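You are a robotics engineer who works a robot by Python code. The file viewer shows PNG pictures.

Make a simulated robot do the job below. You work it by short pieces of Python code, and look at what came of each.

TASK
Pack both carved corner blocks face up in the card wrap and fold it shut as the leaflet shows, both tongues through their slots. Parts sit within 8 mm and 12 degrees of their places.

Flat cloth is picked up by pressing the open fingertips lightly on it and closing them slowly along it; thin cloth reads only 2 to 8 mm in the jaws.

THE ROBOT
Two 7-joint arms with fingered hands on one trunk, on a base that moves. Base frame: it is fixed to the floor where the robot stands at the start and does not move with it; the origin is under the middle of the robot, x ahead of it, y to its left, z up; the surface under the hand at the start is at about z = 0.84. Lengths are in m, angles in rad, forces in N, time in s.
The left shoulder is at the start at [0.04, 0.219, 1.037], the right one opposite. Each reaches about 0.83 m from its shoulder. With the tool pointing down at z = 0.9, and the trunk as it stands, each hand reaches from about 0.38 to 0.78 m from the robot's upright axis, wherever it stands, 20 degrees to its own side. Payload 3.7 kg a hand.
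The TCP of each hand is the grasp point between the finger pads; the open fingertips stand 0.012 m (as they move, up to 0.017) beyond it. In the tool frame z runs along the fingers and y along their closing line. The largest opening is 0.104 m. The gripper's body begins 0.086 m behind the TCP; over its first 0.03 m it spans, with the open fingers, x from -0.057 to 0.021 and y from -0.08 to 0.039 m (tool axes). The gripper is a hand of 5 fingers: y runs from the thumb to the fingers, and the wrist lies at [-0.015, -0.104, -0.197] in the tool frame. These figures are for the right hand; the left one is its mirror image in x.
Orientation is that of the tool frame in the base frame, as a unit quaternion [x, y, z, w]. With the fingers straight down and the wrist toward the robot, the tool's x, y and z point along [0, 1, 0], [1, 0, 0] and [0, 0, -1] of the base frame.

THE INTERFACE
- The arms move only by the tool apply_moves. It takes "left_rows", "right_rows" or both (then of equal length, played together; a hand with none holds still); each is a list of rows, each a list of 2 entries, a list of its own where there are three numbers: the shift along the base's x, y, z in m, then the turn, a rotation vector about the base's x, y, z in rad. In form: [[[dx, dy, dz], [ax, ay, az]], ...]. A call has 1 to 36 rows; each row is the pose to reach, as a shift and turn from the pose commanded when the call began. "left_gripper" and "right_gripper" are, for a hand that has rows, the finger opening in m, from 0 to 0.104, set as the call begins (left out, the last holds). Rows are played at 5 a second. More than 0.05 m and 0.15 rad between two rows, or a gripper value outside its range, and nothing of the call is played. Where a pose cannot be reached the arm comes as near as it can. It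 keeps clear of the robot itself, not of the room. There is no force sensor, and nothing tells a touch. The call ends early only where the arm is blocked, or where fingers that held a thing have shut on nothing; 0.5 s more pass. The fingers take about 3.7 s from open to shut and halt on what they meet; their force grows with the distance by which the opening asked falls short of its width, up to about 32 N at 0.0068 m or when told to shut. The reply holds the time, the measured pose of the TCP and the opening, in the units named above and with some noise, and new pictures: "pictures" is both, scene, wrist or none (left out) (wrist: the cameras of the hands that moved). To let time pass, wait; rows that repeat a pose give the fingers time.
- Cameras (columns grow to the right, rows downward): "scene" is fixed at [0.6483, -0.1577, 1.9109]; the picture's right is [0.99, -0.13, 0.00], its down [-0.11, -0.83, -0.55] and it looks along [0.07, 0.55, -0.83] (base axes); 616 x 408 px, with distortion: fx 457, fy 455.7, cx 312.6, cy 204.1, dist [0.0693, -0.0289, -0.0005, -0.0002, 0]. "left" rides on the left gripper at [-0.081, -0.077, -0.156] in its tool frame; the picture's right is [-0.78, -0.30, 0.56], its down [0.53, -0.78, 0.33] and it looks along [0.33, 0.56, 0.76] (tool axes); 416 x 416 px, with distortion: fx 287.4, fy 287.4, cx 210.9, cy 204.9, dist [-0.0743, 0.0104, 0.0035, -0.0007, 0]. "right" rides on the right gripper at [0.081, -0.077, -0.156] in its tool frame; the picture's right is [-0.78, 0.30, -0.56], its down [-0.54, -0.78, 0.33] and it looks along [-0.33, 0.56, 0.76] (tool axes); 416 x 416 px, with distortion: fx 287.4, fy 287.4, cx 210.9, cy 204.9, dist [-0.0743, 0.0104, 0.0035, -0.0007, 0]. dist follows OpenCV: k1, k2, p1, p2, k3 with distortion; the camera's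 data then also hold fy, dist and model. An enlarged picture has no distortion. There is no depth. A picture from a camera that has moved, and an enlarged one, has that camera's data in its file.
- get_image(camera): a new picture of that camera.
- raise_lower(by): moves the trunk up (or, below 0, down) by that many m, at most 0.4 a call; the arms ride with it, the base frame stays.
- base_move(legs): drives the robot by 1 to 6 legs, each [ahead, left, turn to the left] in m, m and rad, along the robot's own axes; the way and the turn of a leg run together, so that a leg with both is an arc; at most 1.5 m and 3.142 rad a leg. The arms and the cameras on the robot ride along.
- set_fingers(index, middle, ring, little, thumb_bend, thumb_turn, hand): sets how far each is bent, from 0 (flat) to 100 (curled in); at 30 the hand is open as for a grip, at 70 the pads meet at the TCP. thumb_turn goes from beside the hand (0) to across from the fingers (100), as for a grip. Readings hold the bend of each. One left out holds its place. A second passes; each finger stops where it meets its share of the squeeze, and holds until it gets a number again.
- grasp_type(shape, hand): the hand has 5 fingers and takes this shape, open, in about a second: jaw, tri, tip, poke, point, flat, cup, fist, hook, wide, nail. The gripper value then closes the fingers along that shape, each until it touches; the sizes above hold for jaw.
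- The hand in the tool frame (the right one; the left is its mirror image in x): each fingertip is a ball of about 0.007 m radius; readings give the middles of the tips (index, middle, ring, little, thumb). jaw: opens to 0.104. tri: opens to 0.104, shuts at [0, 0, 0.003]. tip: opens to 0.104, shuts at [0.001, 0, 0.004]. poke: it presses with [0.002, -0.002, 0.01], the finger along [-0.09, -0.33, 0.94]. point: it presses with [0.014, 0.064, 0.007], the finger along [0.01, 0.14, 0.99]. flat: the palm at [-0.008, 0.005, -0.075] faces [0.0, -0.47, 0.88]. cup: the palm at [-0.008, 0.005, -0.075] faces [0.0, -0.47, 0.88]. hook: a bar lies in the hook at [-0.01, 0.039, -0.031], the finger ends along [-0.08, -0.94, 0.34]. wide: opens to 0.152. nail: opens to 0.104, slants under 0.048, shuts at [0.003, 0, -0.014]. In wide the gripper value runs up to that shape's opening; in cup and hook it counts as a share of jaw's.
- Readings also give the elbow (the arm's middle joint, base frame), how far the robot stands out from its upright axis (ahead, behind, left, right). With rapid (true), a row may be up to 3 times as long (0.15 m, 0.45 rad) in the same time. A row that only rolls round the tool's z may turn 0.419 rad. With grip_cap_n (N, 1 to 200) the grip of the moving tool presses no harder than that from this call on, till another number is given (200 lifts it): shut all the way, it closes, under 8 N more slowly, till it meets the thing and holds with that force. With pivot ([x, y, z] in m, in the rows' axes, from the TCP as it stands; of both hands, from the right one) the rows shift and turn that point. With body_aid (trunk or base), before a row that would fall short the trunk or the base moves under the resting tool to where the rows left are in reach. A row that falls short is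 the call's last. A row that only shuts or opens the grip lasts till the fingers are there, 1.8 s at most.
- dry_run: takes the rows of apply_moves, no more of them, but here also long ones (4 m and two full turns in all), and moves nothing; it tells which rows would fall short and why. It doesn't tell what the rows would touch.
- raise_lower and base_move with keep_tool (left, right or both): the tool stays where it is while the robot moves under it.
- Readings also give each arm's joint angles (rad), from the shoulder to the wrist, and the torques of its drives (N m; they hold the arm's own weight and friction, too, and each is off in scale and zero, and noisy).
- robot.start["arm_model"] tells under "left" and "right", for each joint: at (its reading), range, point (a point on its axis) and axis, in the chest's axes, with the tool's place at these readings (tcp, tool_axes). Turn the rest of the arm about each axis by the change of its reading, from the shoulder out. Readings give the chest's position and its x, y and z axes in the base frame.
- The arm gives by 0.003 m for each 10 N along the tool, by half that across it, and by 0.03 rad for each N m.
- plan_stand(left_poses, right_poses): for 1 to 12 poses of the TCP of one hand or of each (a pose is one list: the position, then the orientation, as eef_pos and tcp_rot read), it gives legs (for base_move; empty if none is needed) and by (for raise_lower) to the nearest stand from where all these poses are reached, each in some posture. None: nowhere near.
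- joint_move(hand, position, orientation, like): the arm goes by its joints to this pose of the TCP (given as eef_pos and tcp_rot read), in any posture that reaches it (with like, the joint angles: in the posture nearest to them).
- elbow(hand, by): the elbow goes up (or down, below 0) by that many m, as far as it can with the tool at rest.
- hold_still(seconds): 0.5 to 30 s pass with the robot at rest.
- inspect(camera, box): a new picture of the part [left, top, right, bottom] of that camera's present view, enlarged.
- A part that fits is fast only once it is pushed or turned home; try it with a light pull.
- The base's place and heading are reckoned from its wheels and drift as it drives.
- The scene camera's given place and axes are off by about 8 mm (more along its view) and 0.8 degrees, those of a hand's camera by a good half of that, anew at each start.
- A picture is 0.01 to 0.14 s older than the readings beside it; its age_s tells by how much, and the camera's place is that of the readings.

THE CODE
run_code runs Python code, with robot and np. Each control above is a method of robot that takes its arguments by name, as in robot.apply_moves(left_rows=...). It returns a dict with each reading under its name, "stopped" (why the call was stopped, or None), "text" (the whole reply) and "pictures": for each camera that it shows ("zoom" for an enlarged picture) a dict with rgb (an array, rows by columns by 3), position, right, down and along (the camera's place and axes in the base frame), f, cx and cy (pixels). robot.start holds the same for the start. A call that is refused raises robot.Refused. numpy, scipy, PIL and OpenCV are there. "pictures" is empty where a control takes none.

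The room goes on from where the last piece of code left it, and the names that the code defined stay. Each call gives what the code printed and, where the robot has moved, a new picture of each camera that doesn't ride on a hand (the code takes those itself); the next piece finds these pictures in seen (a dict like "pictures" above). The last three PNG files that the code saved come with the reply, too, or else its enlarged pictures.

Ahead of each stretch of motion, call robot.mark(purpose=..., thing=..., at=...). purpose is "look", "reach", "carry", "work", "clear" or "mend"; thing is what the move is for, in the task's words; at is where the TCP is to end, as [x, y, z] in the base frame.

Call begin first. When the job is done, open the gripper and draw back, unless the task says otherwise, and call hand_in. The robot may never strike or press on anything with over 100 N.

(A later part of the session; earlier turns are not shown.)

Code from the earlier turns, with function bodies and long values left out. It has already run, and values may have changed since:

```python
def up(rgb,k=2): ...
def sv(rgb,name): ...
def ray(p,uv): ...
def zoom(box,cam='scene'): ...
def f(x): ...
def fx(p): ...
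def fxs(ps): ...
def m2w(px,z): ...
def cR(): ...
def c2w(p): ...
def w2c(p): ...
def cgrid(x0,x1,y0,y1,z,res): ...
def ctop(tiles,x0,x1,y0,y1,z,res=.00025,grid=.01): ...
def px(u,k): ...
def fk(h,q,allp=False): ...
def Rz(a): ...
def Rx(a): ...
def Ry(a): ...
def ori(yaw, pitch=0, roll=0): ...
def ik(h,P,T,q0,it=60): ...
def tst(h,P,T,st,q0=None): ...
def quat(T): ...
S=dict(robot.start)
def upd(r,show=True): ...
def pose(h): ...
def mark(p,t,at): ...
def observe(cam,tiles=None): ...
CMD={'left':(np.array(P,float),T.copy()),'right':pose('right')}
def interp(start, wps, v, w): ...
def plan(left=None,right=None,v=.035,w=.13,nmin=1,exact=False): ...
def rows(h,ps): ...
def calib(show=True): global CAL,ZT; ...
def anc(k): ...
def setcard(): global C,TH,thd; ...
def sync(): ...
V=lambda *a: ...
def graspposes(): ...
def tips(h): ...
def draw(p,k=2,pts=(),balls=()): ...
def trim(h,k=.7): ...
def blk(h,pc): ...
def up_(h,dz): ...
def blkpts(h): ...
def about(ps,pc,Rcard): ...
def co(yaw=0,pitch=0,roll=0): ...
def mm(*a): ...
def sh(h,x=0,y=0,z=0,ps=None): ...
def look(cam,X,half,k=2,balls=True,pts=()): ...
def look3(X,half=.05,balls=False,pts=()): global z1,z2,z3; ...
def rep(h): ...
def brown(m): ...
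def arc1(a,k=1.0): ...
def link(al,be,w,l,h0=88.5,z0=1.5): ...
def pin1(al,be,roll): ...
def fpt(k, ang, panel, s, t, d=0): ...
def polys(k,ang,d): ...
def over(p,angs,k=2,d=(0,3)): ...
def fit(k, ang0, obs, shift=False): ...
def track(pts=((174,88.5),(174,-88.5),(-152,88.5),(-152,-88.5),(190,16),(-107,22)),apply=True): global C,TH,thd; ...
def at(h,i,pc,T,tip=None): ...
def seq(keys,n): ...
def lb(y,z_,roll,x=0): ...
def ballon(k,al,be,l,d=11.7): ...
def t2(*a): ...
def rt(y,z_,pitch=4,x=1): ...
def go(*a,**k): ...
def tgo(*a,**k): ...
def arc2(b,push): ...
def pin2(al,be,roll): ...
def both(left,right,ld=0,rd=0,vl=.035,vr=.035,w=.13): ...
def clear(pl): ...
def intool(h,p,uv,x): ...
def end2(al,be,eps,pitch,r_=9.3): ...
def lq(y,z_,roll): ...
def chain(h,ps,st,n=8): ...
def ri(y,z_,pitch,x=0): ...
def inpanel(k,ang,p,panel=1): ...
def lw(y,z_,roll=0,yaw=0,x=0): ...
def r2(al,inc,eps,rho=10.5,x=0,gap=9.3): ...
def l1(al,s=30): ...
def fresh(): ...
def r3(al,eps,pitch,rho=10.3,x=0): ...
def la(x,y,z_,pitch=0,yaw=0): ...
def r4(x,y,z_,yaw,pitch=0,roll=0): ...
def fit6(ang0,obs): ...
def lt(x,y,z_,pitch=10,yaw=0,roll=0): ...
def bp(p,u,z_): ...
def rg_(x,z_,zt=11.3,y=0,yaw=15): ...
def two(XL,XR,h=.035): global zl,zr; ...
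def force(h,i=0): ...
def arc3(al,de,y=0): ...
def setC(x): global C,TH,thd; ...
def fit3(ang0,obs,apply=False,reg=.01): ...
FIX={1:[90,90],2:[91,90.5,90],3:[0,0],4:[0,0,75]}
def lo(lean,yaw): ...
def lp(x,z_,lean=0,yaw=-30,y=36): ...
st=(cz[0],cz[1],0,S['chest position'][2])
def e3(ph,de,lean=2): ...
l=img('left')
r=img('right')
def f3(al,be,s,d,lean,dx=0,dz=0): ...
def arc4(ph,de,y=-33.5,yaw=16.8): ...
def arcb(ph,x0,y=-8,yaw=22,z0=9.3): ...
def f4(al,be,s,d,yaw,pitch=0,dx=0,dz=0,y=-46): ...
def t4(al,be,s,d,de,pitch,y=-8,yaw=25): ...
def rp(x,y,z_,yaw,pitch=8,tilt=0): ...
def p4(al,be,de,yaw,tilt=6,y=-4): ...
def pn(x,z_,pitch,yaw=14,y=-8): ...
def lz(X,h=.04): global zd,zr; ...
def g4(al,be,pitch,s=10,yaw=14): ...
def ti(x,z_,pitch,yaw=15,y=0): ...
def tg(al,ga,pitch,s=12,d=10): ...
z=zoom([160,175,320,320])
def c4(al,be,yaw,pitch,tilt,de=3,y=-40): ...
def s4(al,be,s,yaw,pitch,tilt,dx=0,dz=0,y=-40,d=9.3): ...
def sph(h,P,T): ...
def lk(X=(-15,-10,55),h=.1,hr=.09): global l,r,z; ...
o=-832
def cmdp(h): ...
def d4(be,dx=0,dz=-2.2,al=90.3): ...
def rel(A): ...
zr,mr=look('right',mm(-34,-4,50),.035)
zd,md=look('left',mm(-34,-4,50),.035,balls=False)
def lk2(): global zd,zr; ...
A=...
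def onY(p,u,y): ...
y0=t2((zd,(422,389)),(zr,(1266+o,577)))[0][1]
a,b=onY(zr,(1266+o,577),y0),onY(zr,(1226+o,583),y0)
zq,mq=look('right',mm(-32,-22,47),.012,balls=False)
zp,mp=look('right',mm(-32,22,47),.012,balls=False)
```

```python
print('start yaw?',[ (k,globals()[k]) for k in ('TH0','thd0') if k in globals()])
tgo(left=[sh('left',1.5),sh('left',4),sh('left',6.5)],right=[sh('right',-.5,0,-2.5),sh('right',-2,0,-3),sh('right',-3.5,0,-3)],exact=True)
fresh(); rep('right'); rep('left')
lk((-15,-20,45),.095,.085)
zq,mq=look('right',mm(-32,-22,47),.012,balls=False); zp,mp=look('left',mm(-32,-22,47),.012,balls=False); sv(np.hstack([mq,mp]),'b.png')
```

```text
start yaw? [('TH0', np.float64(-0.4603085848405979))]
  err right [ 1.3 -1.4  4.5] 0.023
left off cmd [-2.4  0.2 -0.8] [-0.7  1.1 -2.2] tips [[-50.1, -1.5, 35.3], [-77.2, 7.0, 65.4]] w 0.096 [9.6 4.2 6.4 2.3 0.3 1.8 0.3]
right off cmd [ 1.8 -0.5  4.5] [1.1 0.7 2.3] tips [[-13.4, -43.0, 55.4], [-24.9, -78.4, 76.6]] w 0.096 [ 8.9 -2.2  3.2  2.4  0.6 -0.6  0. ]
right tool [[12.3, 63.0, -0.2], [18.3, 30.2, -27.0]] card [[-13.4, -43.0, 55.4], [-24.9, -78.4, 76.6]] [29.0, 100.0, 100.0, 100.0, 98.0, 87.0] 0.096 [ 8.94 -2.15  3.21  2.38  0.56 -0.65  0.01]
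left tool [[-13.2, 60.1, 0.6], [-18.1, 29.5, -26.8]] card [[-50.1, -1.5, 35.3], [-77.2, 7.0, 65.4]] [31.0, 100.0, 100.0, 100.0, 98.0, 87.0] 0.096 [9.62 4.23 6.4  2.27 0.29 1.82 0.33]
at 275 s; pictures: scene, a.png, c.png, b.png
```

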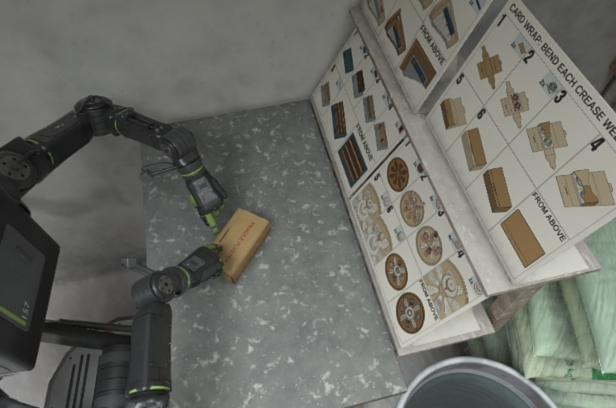

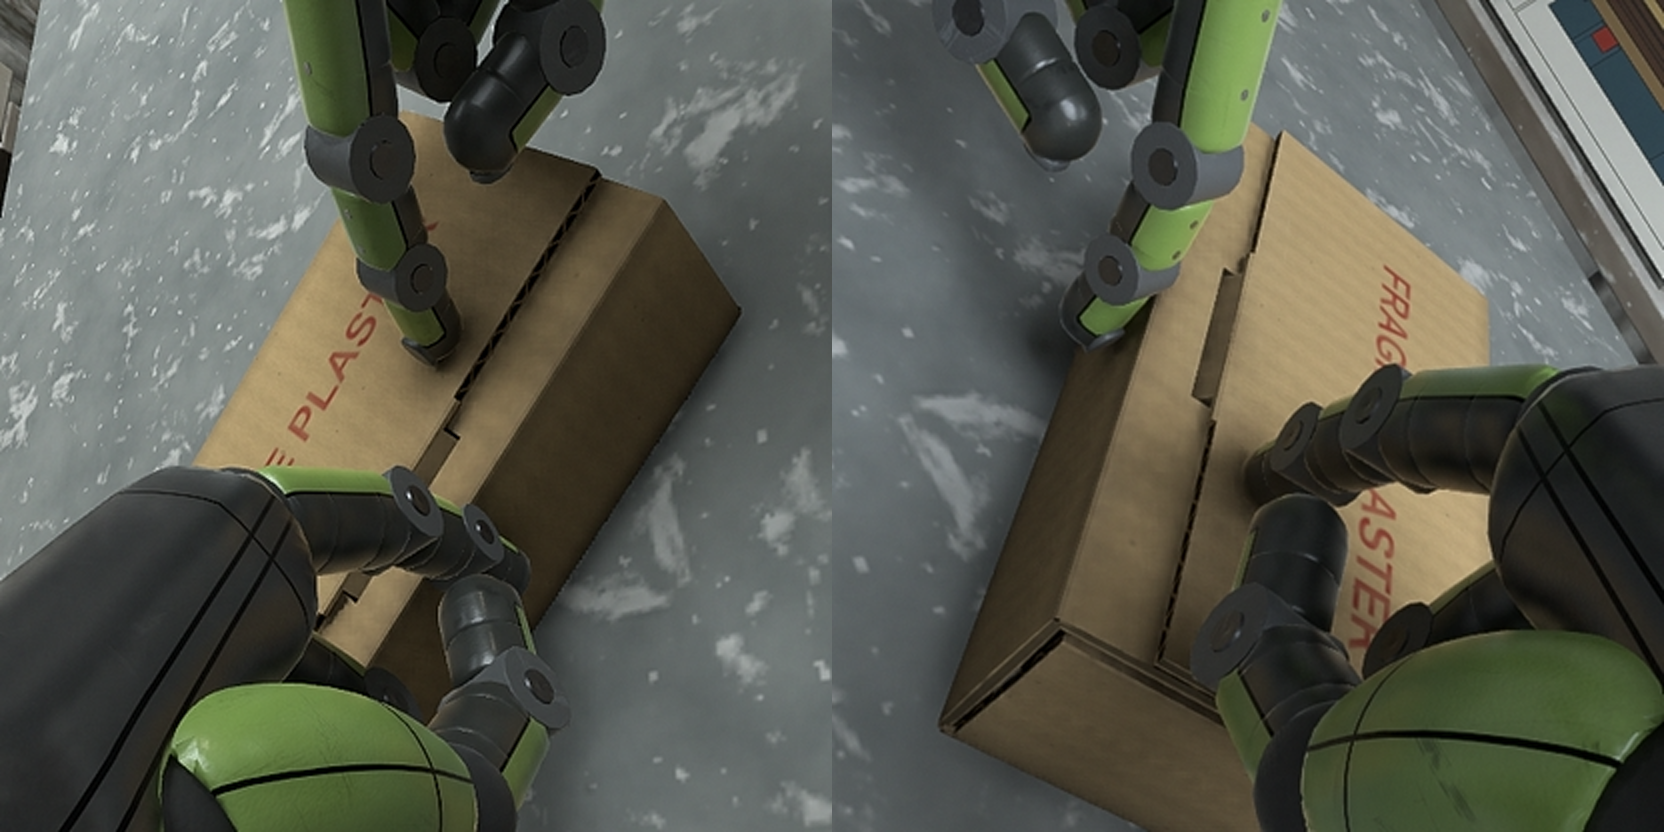

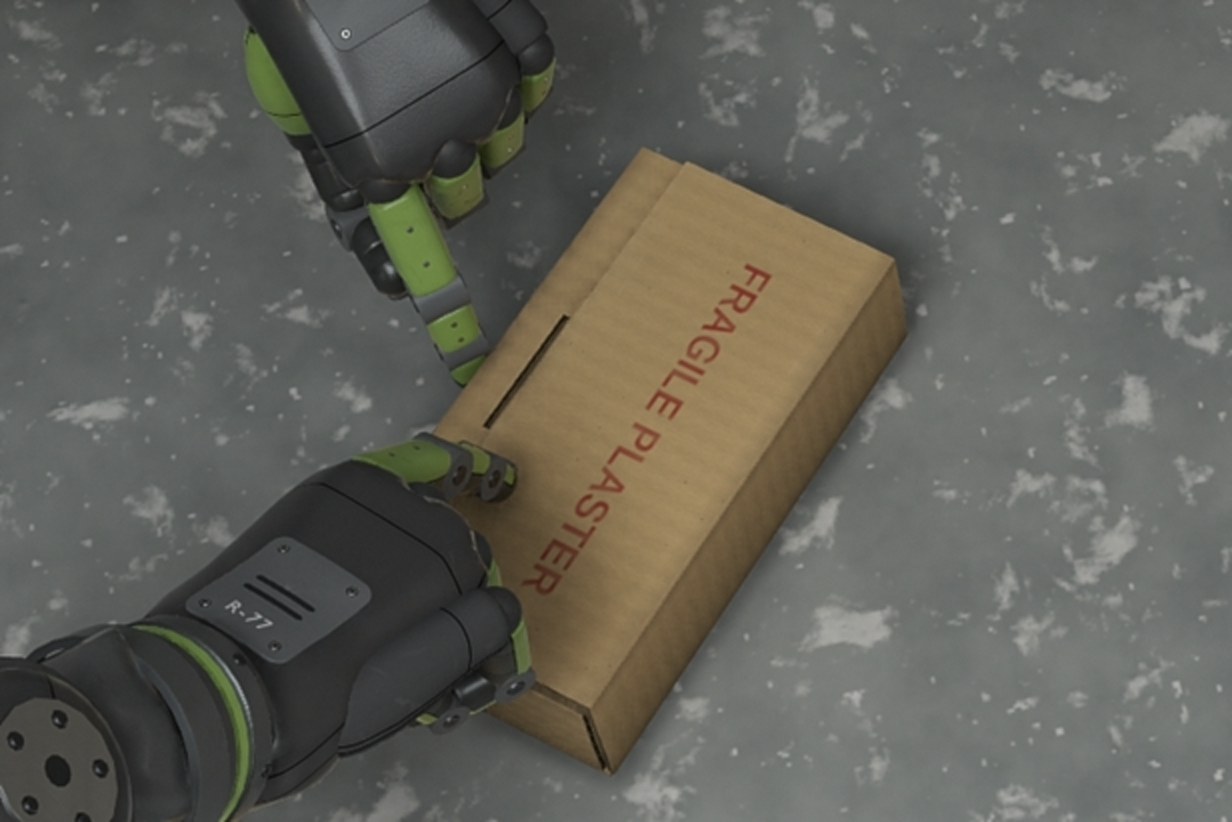

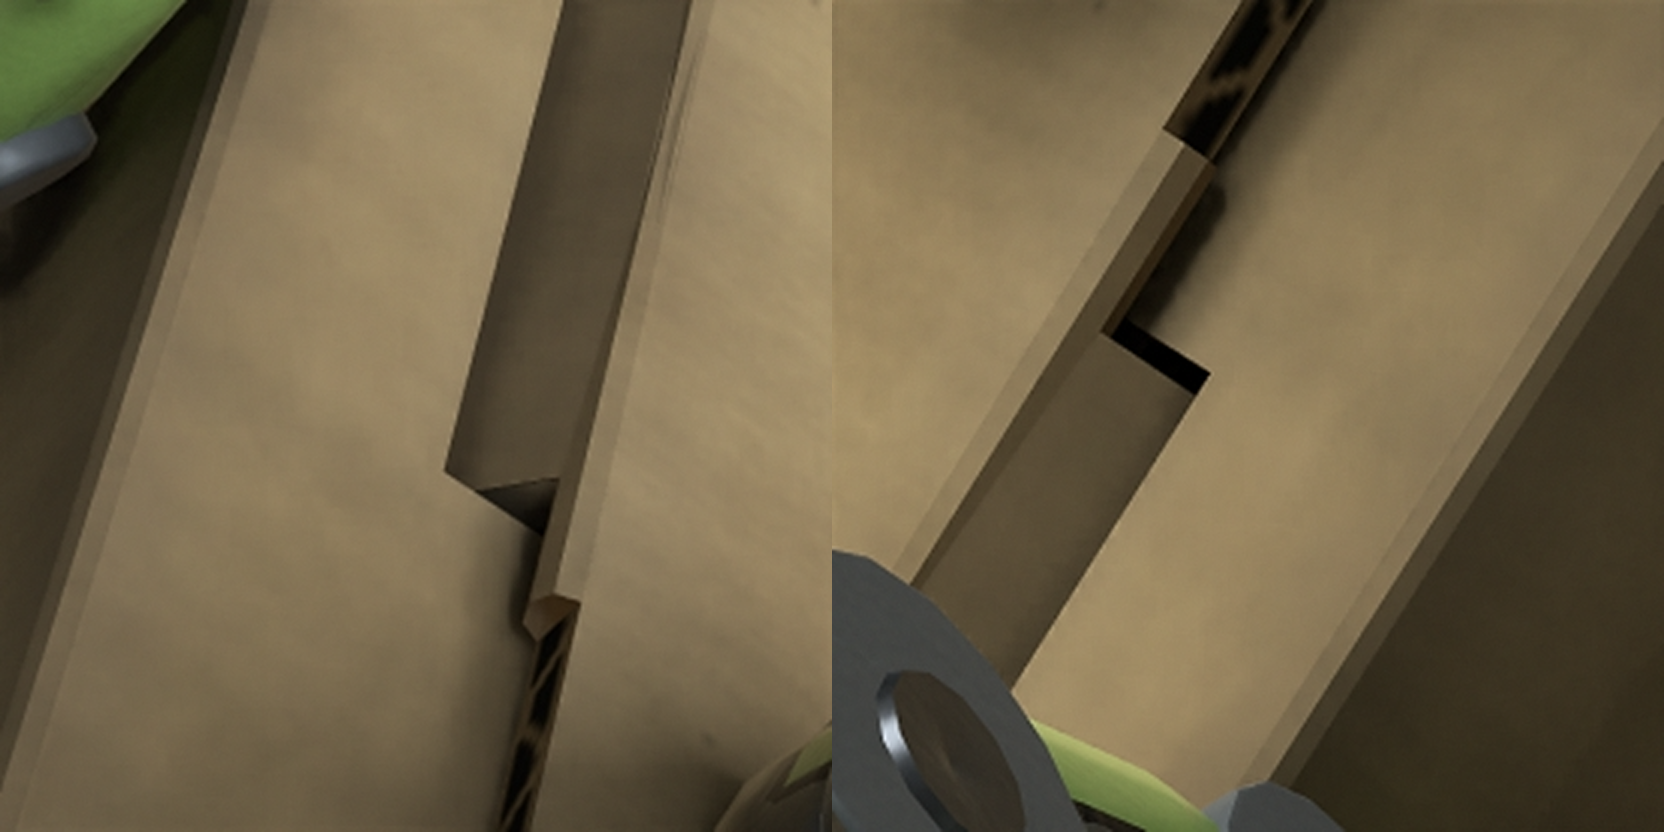

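```python
mark('clear','card wrap',sh('right',3,0,12)[0])
tgo(left=[sh('left',-5),sh('left',-9),sh('left',-11),sh('left',-11)],right=[sh('right',2,0,1),sh('right',3,0,4),sh('right',3,0,8),sh('right',3,0,12)],exact=True)
fresh(); rep('right'); rep('left')
lk((-10,-20,45),.095,.085)
zq,mq=look('right',mm(-28,-22,47),.012,balls=False); zp,mp=look('left',mm(-28,-22,47),.012,balls=False); sv(np.hstack([mq,mp]),'b.png')
```

```text
left off cmd [ 0.8 -0.7 -2. ] [ 1.7 -0.7 -0.8] tips [[-54.1, -5.3, 36.8], [-85.4, 5.8, 65.6]] w 0.0 [7.5 6.4 6.  1.9 0.3 0.7 0.2]
right off cmd [1.1 0.2 0.3] [ 0.7 -0.9 -0.2] tips [[-13.4, -44.2, 62.6], [-22.5, -78.2, 84.7]] w 0.096 [13.7 -0.8  6.3  1.  -0.5 -0.6  0.1]
right tool [[14.1, 61.7, -0.3], [18.3, 30.2, -27.0]] card [[-13.4, -44.2, 62.6], [-22.5, -78.2, 84.7]] [30.0, 100.0, 100.0, 100.0, 98.0, 87.0] 0.096 [13.72 -0.78  6.32  0.98 -0.46 -0.59  0.11]
left tool [[-13.7, 64.8, -1.0], [-18.1, 29.5, -26.8]] card [[-54.1, -5.3, 36.8], [-85.4, 5.8, 65.6]] [27.0, 100.0, 100.0, 100.0, 98.0, 87.0] 0.0 [7.46 6.39 5.96 1.9  0.28 0.72 0.16]
at 276 s; pictures: scene, a.png, c.png, b.png
```

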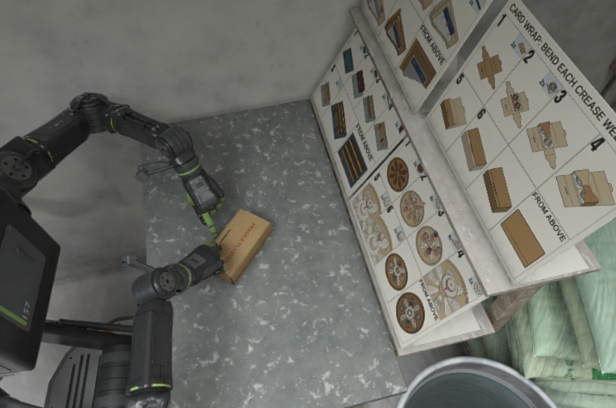

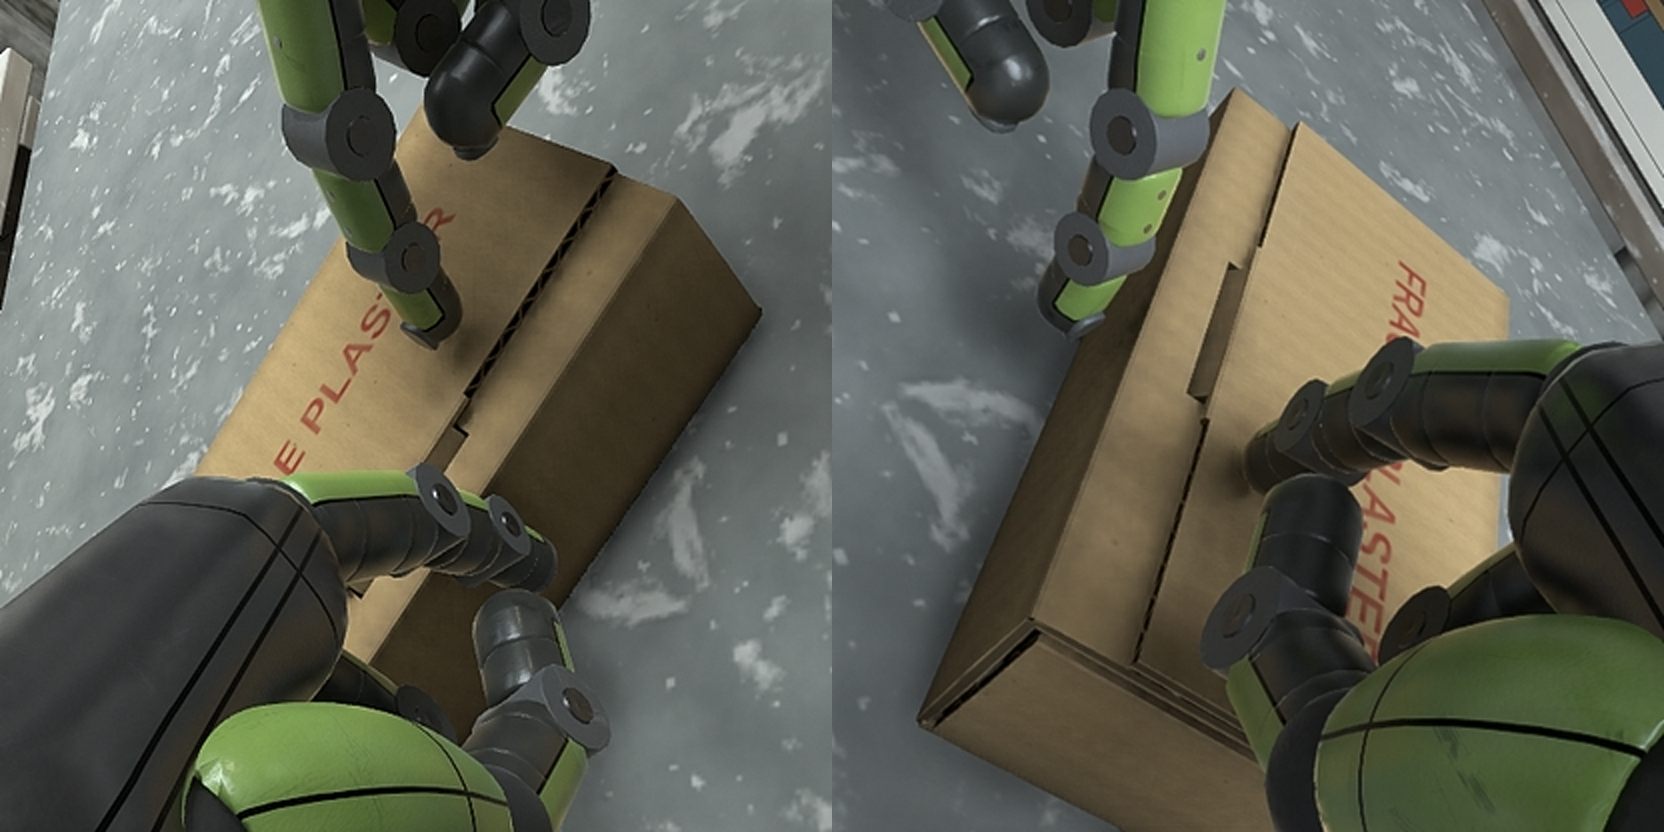

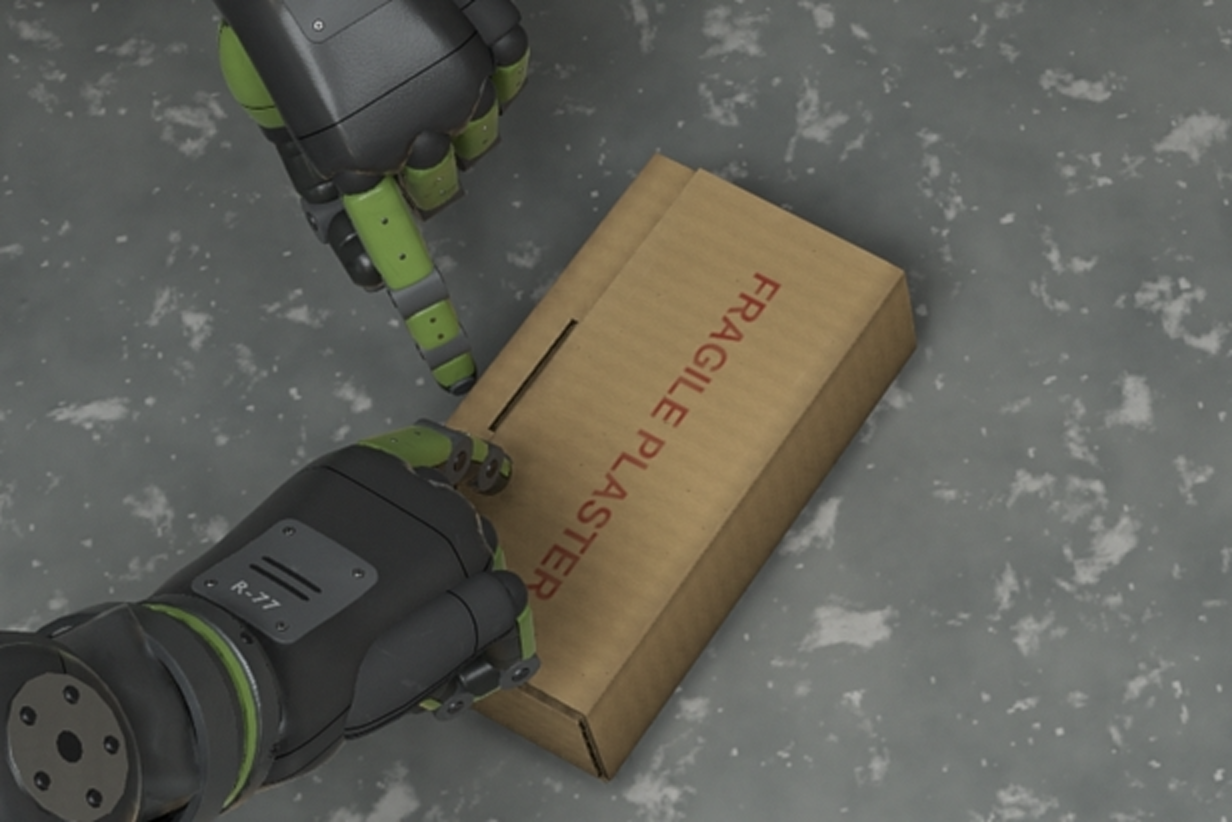

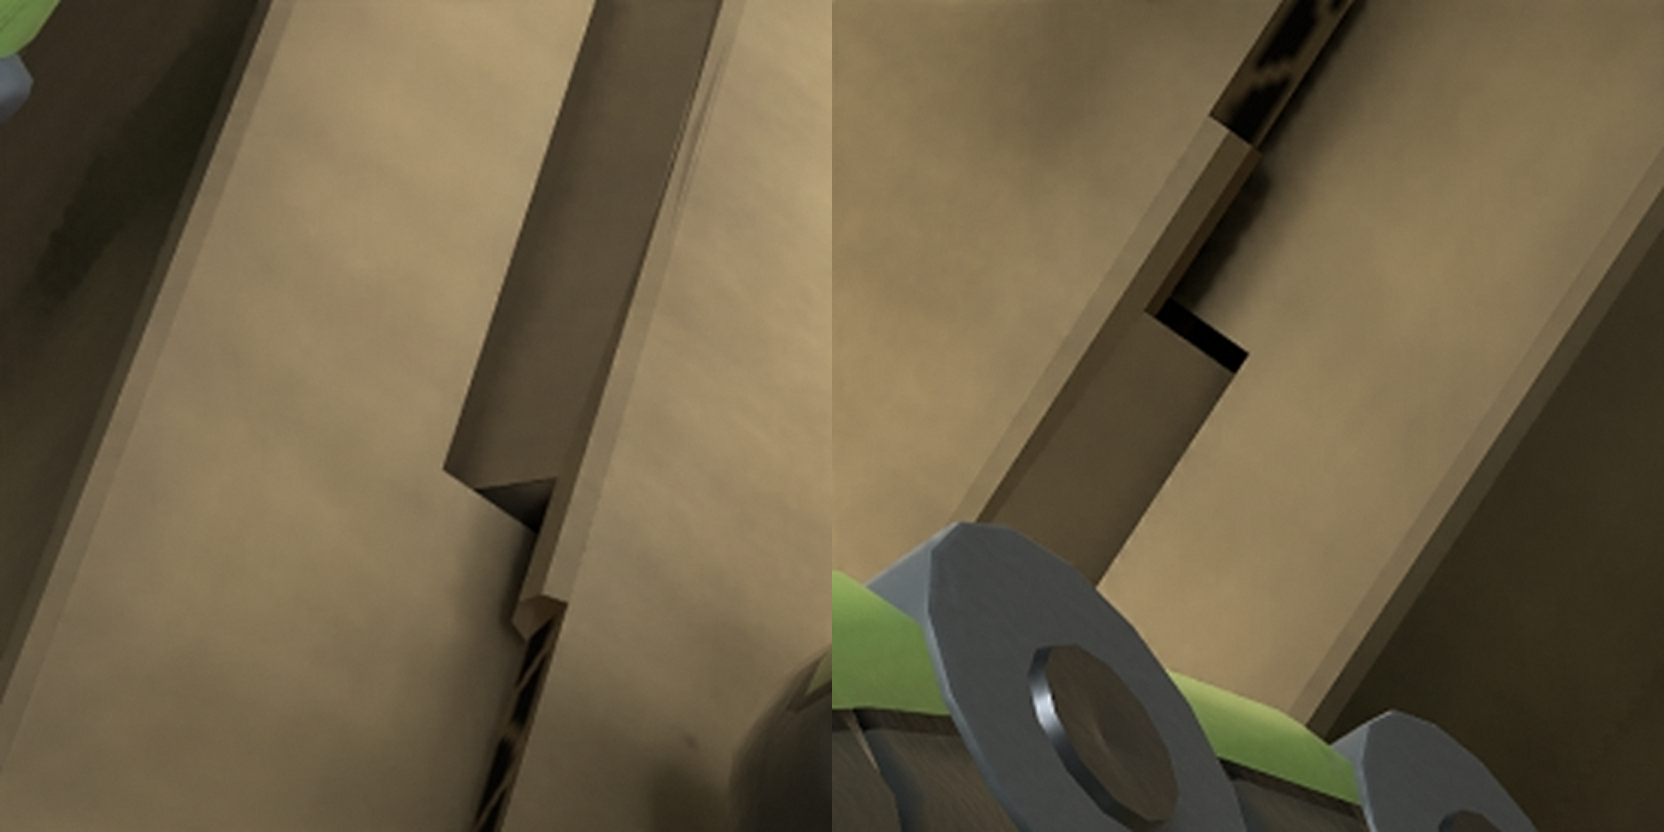

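```python
lk((0,0,45),.13,.11)
z2=zoom([120,120,400,330]); sv(z2['rgb'],'b.png')
print(FIX)
```

```text
{1: [90, 90], 2: [91, 90.5, 90], 3: [0, 0], 4: [0, 0, 75]}
at 276 s; pictures: a.png, c.png, b.png
```

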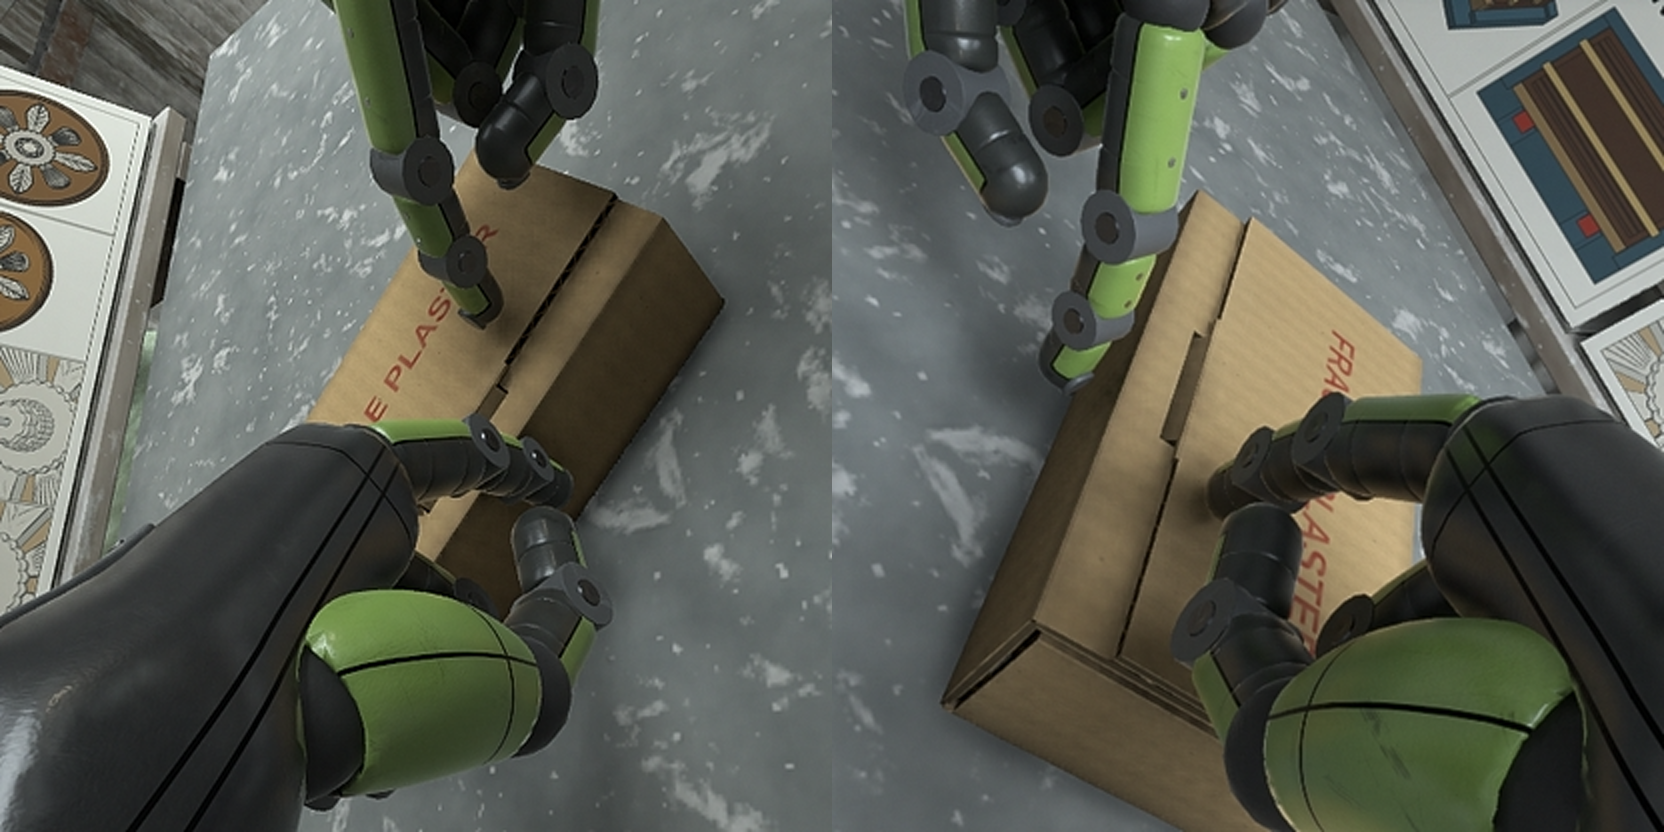

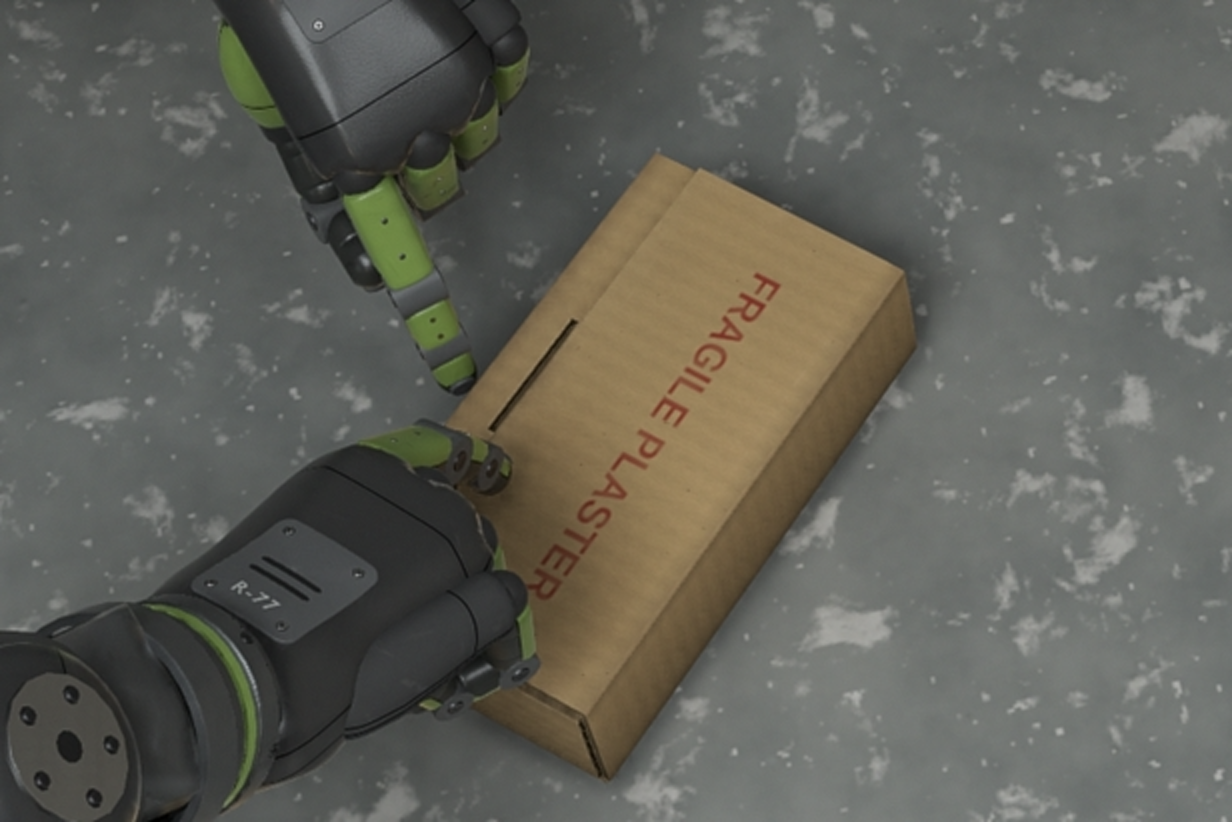

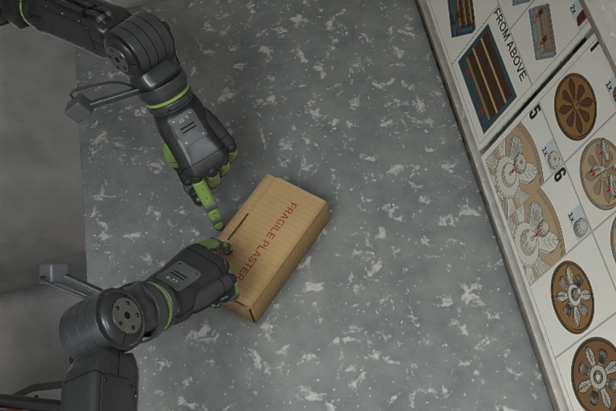

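```python
o=-832
ob=[(z,(657,152),3,1,0,88.5,3),(z,(698,168),4,1,78.2,88.5,3),(z,(903,269),4,1,0,88.5,3),(z,(585,715),4,1,0,-88.5,3),(z,(917,345),4,0,0,88.5,3),(z,(608,782),4,0,0,-88.5,3),
 (r,(1034+o,622),3,1,0,-88.5,3),(r,(1199+o,190),3,1,0,88.5,3),(r,(1251+o,217),4,1,78.2,88.5,3),(r,(1121+o,655),4,1,78.2,-88.5,3),(r,(941+o,706),3,0,0,-88.5,3),(r,(1419+o,360),4,1,0,88.5,3),
 (l,(662,219),3,1,0,-88.5,3),(l,(724,303),3,0,0,-88.5,3),(l,(614,193),4,1,78.2,-88.5,3)]
A=fit3({3:[89,88],4:[90,90]},ob,apply=True); A[4]=np.r_[A[4],55]; rel(A)
```

```text
{3: array([90.8, 44.1]), 4: array([89.2, 90.8])} base [10.2 -5.3 -5.8] res [-0.2  0.6  0.6  0.3 -0.1 -0.1  0.  -0.3  0.3  0.8  1.4  0.1  0.3 -0.3 -0.2 -0.1 -0.3 -0.4  0.2 -0.1 -0.6 -1.4  0.8 -0.9  0.2 -0.7  1.  -0.3  0.3
 -0.3]
off start [21.2 12.3  0. ] thd -36.3
tongue tip in top3 [-0.8  0.  -8.5] [ -0.3   0.  -11.4] edge3 in top4 [53.4  0.  41.4] hinge of tongue in top3 [13.4  0.  -8.4] crease3 [-46.7   0.   45.7]
at 276 s; pictures: none, as the robot has not moved
```

```python
lz((-31,0,48),.032)
for h in('left','right'): print(h,np.round(w2c(tips(h)[0])*1000,1))
```

```text
left [-64.   -6.5  36.8]
right [-19.6 -41.1  62.6]
at 276 s; pictures: a.png
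```

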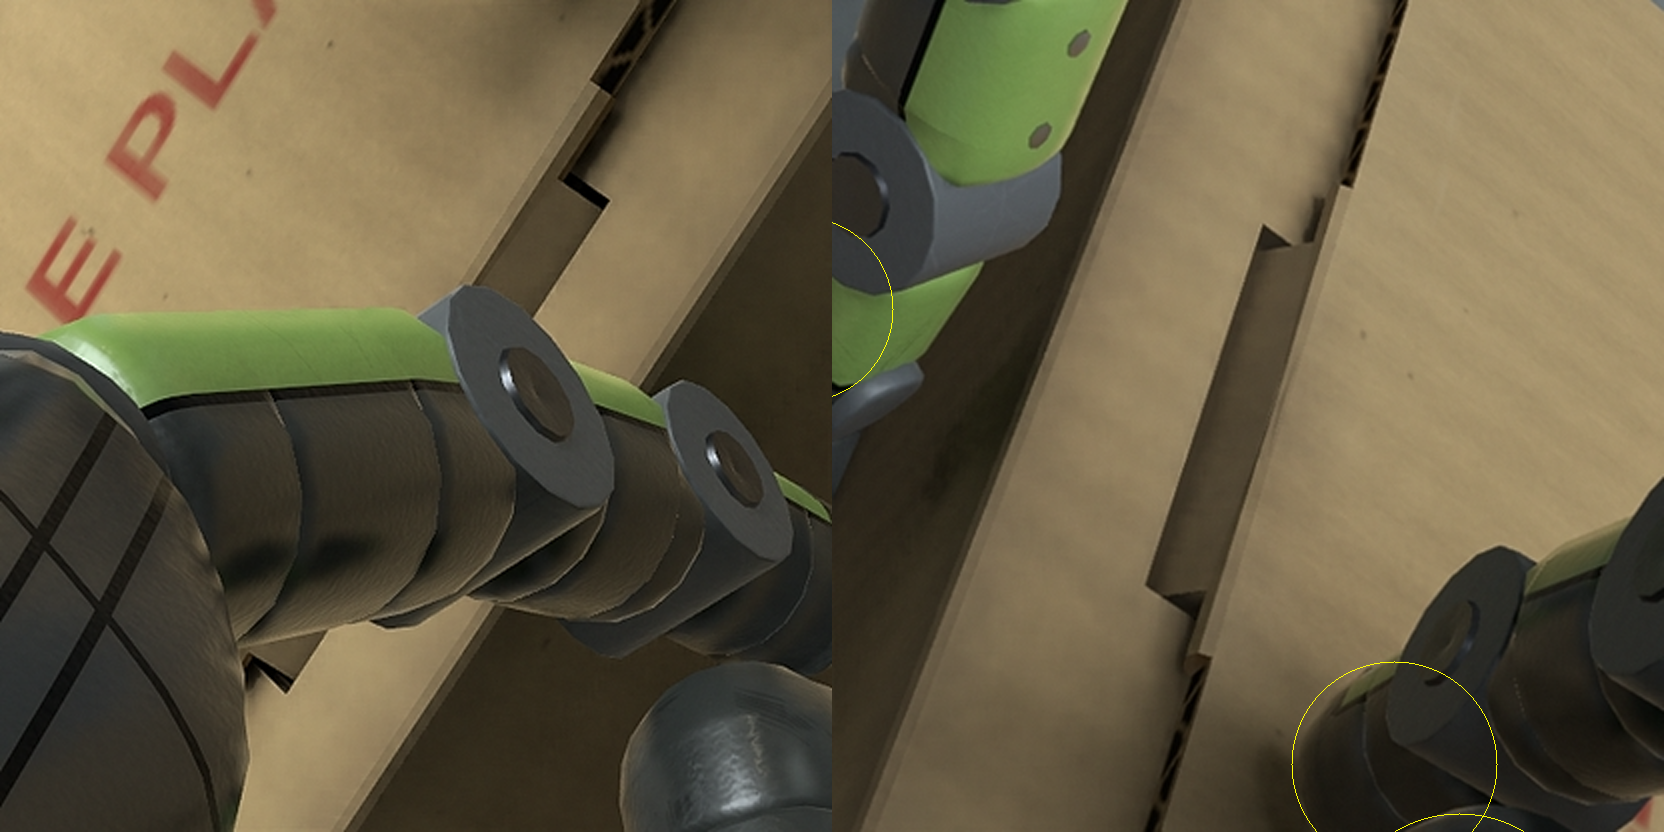

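```python
AA={3:[90.8,88.5],4:[89.2,90.8,55]}
sv(np.hstack([over(zd,AA,d=(3,)),over(zr,AA,d=(3,))]),'a.png')
za_,m1=look('right',mm(-30,24,48),.012,balls=False); zb_,m2=look('right',mm(-30,-24,48),.012,balls=False); zc2,m3=look('left',mm(-30,-24,48),.012,balls=False)
g_=lambda m:(255*(m/255.)**.6).astype(np.uint8)
sv(g_(np.hstack([m1,m2])),'b.png'); sv(g_(m3),'c.png')
print(t2((zd,(608,203)),(zr,(1147+o,585))), t2((zd,(592,82)),(zr,(1212+o,657))))
```

```text
(array([-34.6, -22.3,  47.3]), array([0.1, 0.1])) (array([-29.7, -29.1,  51. ]), array([0., 0.]))
at 276 s; pictures: a.png, b.png, c.png
```

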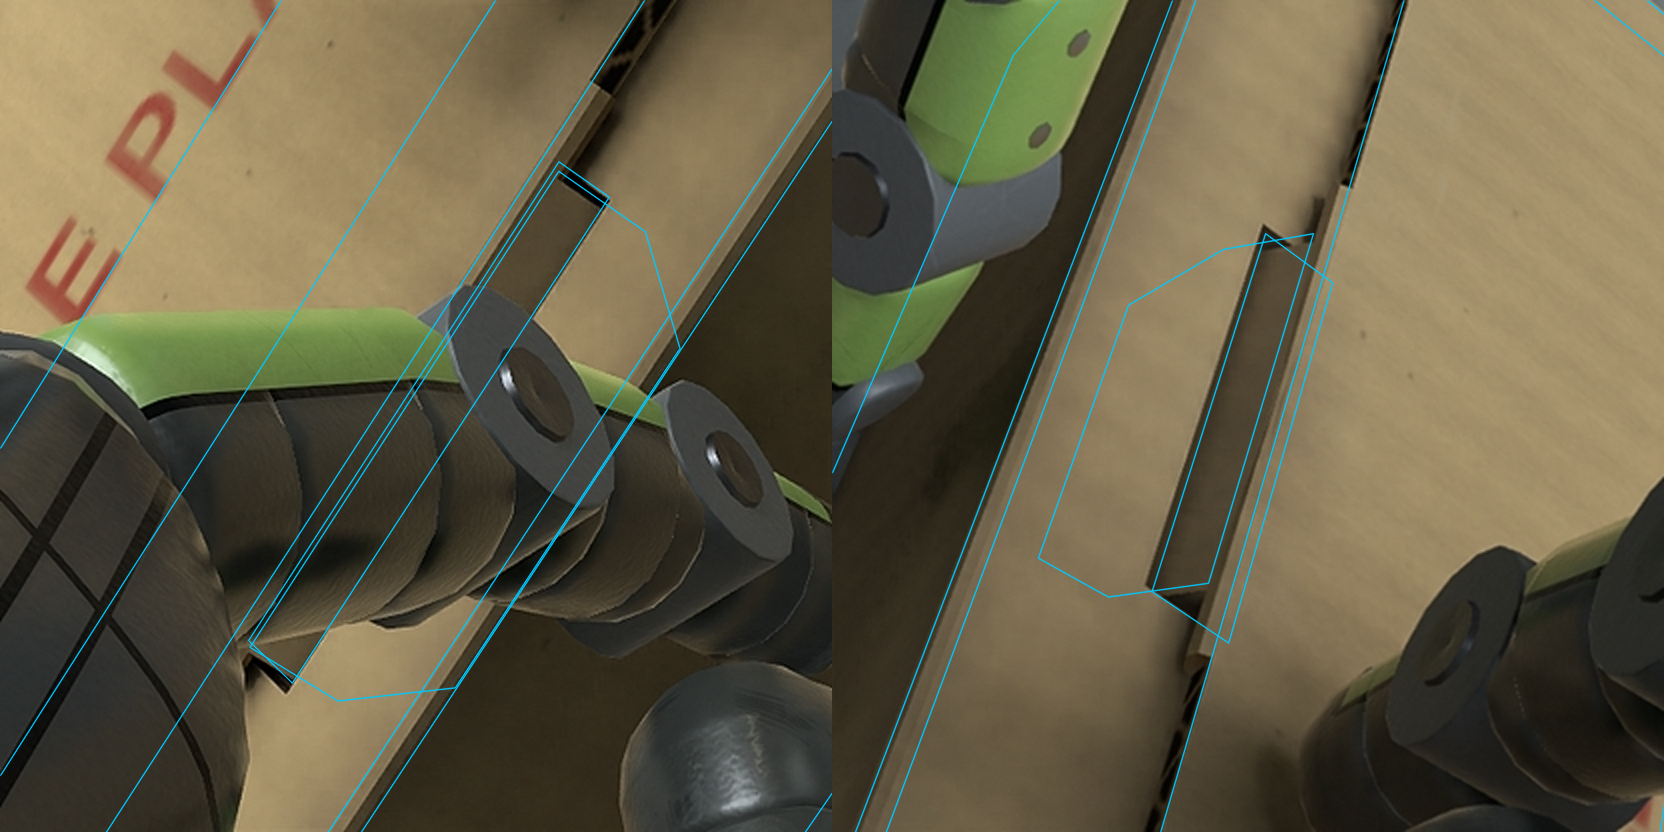

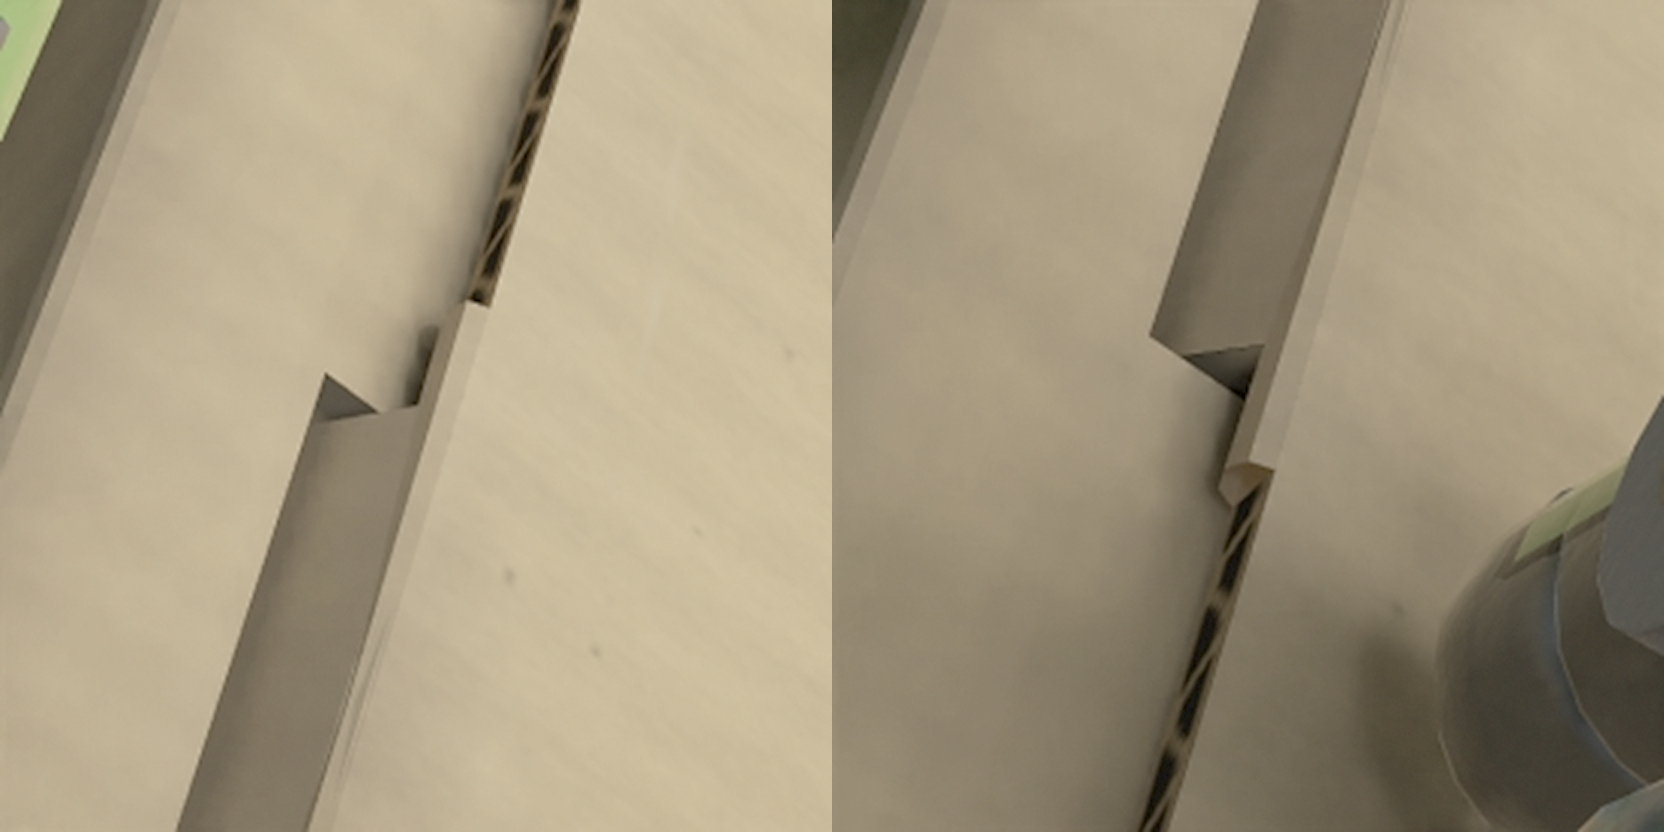

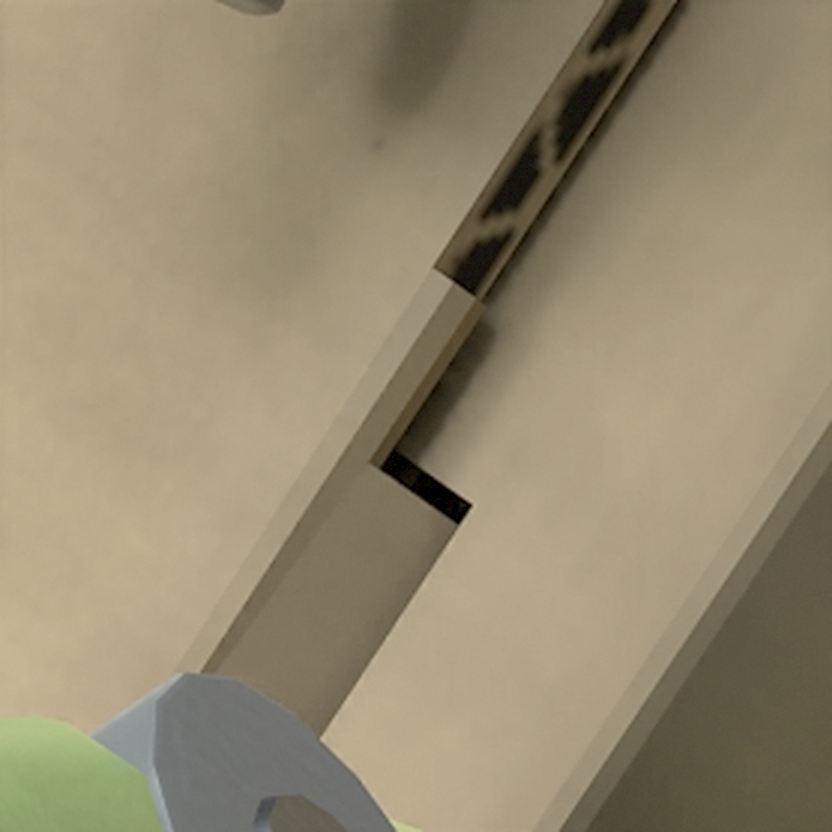

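```python
fresh()
for h in('left','right'): print(h,np.round(pose(h)[0],3),np.round(CMD[h][0],3),S[h+'_elbow'] if h+'_elbow' in S else None)
print([k for k in S])
WL=[sh('left',-12,4,40),sh('left',-45,35,130)]
WR=[sh('right',0,-6,40),sh('right',0,-60,115)]
pl=plan(WL,WR,.03); clear(pl)
go(left=WL,right=WR,v=.03,dry=True)
```

```text
left off cmd [ 1.3 -0.6 -1.4] [ 1.7 -0.5 -0.8] tips [[-63.8, -6.5, 37.1], [-96.0, 1.4, 65.9]] w 0.0 [7.5 6.4 6.  1.9 0.3 0.7 0.2]
right off cmd [ 1.  -0.2  0. ] [ 0.8 -0.8 -0.2] tips [[-19.7, -41.4, 62.5], [-25.3, -76.1, 84.6]] w 0.096 [13.7 -0.8  6.3  1.  -0.5 -0.6  0.1]
left [0.44  0.529 0.882] [0.439 0.53  0.883] [0.1736, 0.7829, 1.0373]
right [0.45  0.356 0.893] [0.449 0.356 0.893] [0.3663, -0.0521, 1.0707]
['stopped', 'text', 't', 'left_eef_pos', 'left_tcp_rot', 'left_width', 'left_shape', 'left_bend', 'left_fingertips', 'left_joint angles', 'left_joint torques', 'left_elbow', 'right_eef_pos', 'right_tcp_rot', 'right_width', 'right_shape', 'right_bend', 'right_fingertips', 'right_joint angles', 'right_joint torques', 'right_elbow', 'trunk travel left (down, up)', 'robot x, y, heading', 'stands out', 'chest position', 'chest axes', 'pictures', 'arm_model', "left joints allow a turn about the tool's z of", "right joints allow a turn about the tool's z of", 'stopped in row 4 (left hand)', 'stopped in row 5 (right hand)', 'stopped in row 7 (right hand)', 'taken', 'stopped in row 6 (left hand)']
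hand-hand gap mm [52, 68, 91, 115, 139]
5 rows: every row is in reach
left fingertips at the last pose, as now bent (base frame): [[0.446, 0.522, 1.007], [0.43, 0.59, 1.071], [0.442, 0.6, 1.077], [0.452, 0.606, 1.081], [0.425, 0.547, 1.036]]
right fingertips at the last pose, as now bent (base frame): [[0.441, 0.364, 1.017], [0.412, 0.289, 1.064], [0.422, 0.277, 1.069], [0.431, 0.269, 1.074], [0.417, 0.339, 1.04]]
at 276 s; pictures: scene
```

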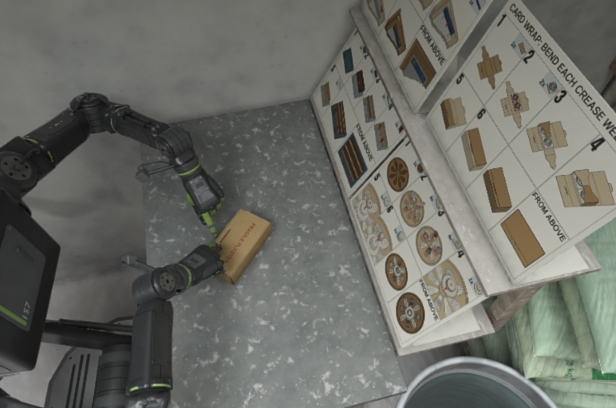

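```python
print(st, S['robot x, y, heading'], S['chest position'])
WL=[(CMD['left'][0]+V(-.008,.004,.04),CMD['left'][1]),(CMD['left'][0]+V(-.01,-.005,.15),CMD['left'][1])]
WR=[(CMD['right'][0]+V(-.003,-.005,.04),CMD['right'][1]),(CMD['right'][0]+V(-.02,-.06,.14),CMD['right'][1])]
try:
    print(chain('left',WL,st)); print(chain('right',WR,st))
except Exception as e: print(e)
clear(plan(WL,WR,.03))
zl_=zoom([440,90,560,270]); sv(up(zl_['rgb'],2),'b.png')
```

```text
(0.0386, 0.2808, 0, 1.1378) [0.0305, 0.2803, 0.003] [0.0376, 0.2804, 1.1405]
['e0 q4=2.10 min(q4)0.41 el[0.17 0.79 1.06]', 'e0 q4=2.06 min(q6)0.40 el[0.22 0.78 1.08]']
['e0 q4=2.06 min(q4)0.45 el[ 0.37 -0.05  1.09]', 'e0 q4=2.19 min(q4)0.33 el[ 0.35 -0.1   1.15]']
hand-hand gap mm [48, 55, 64, 74, 83, 92]
at 276 s; pictures: b.png
```

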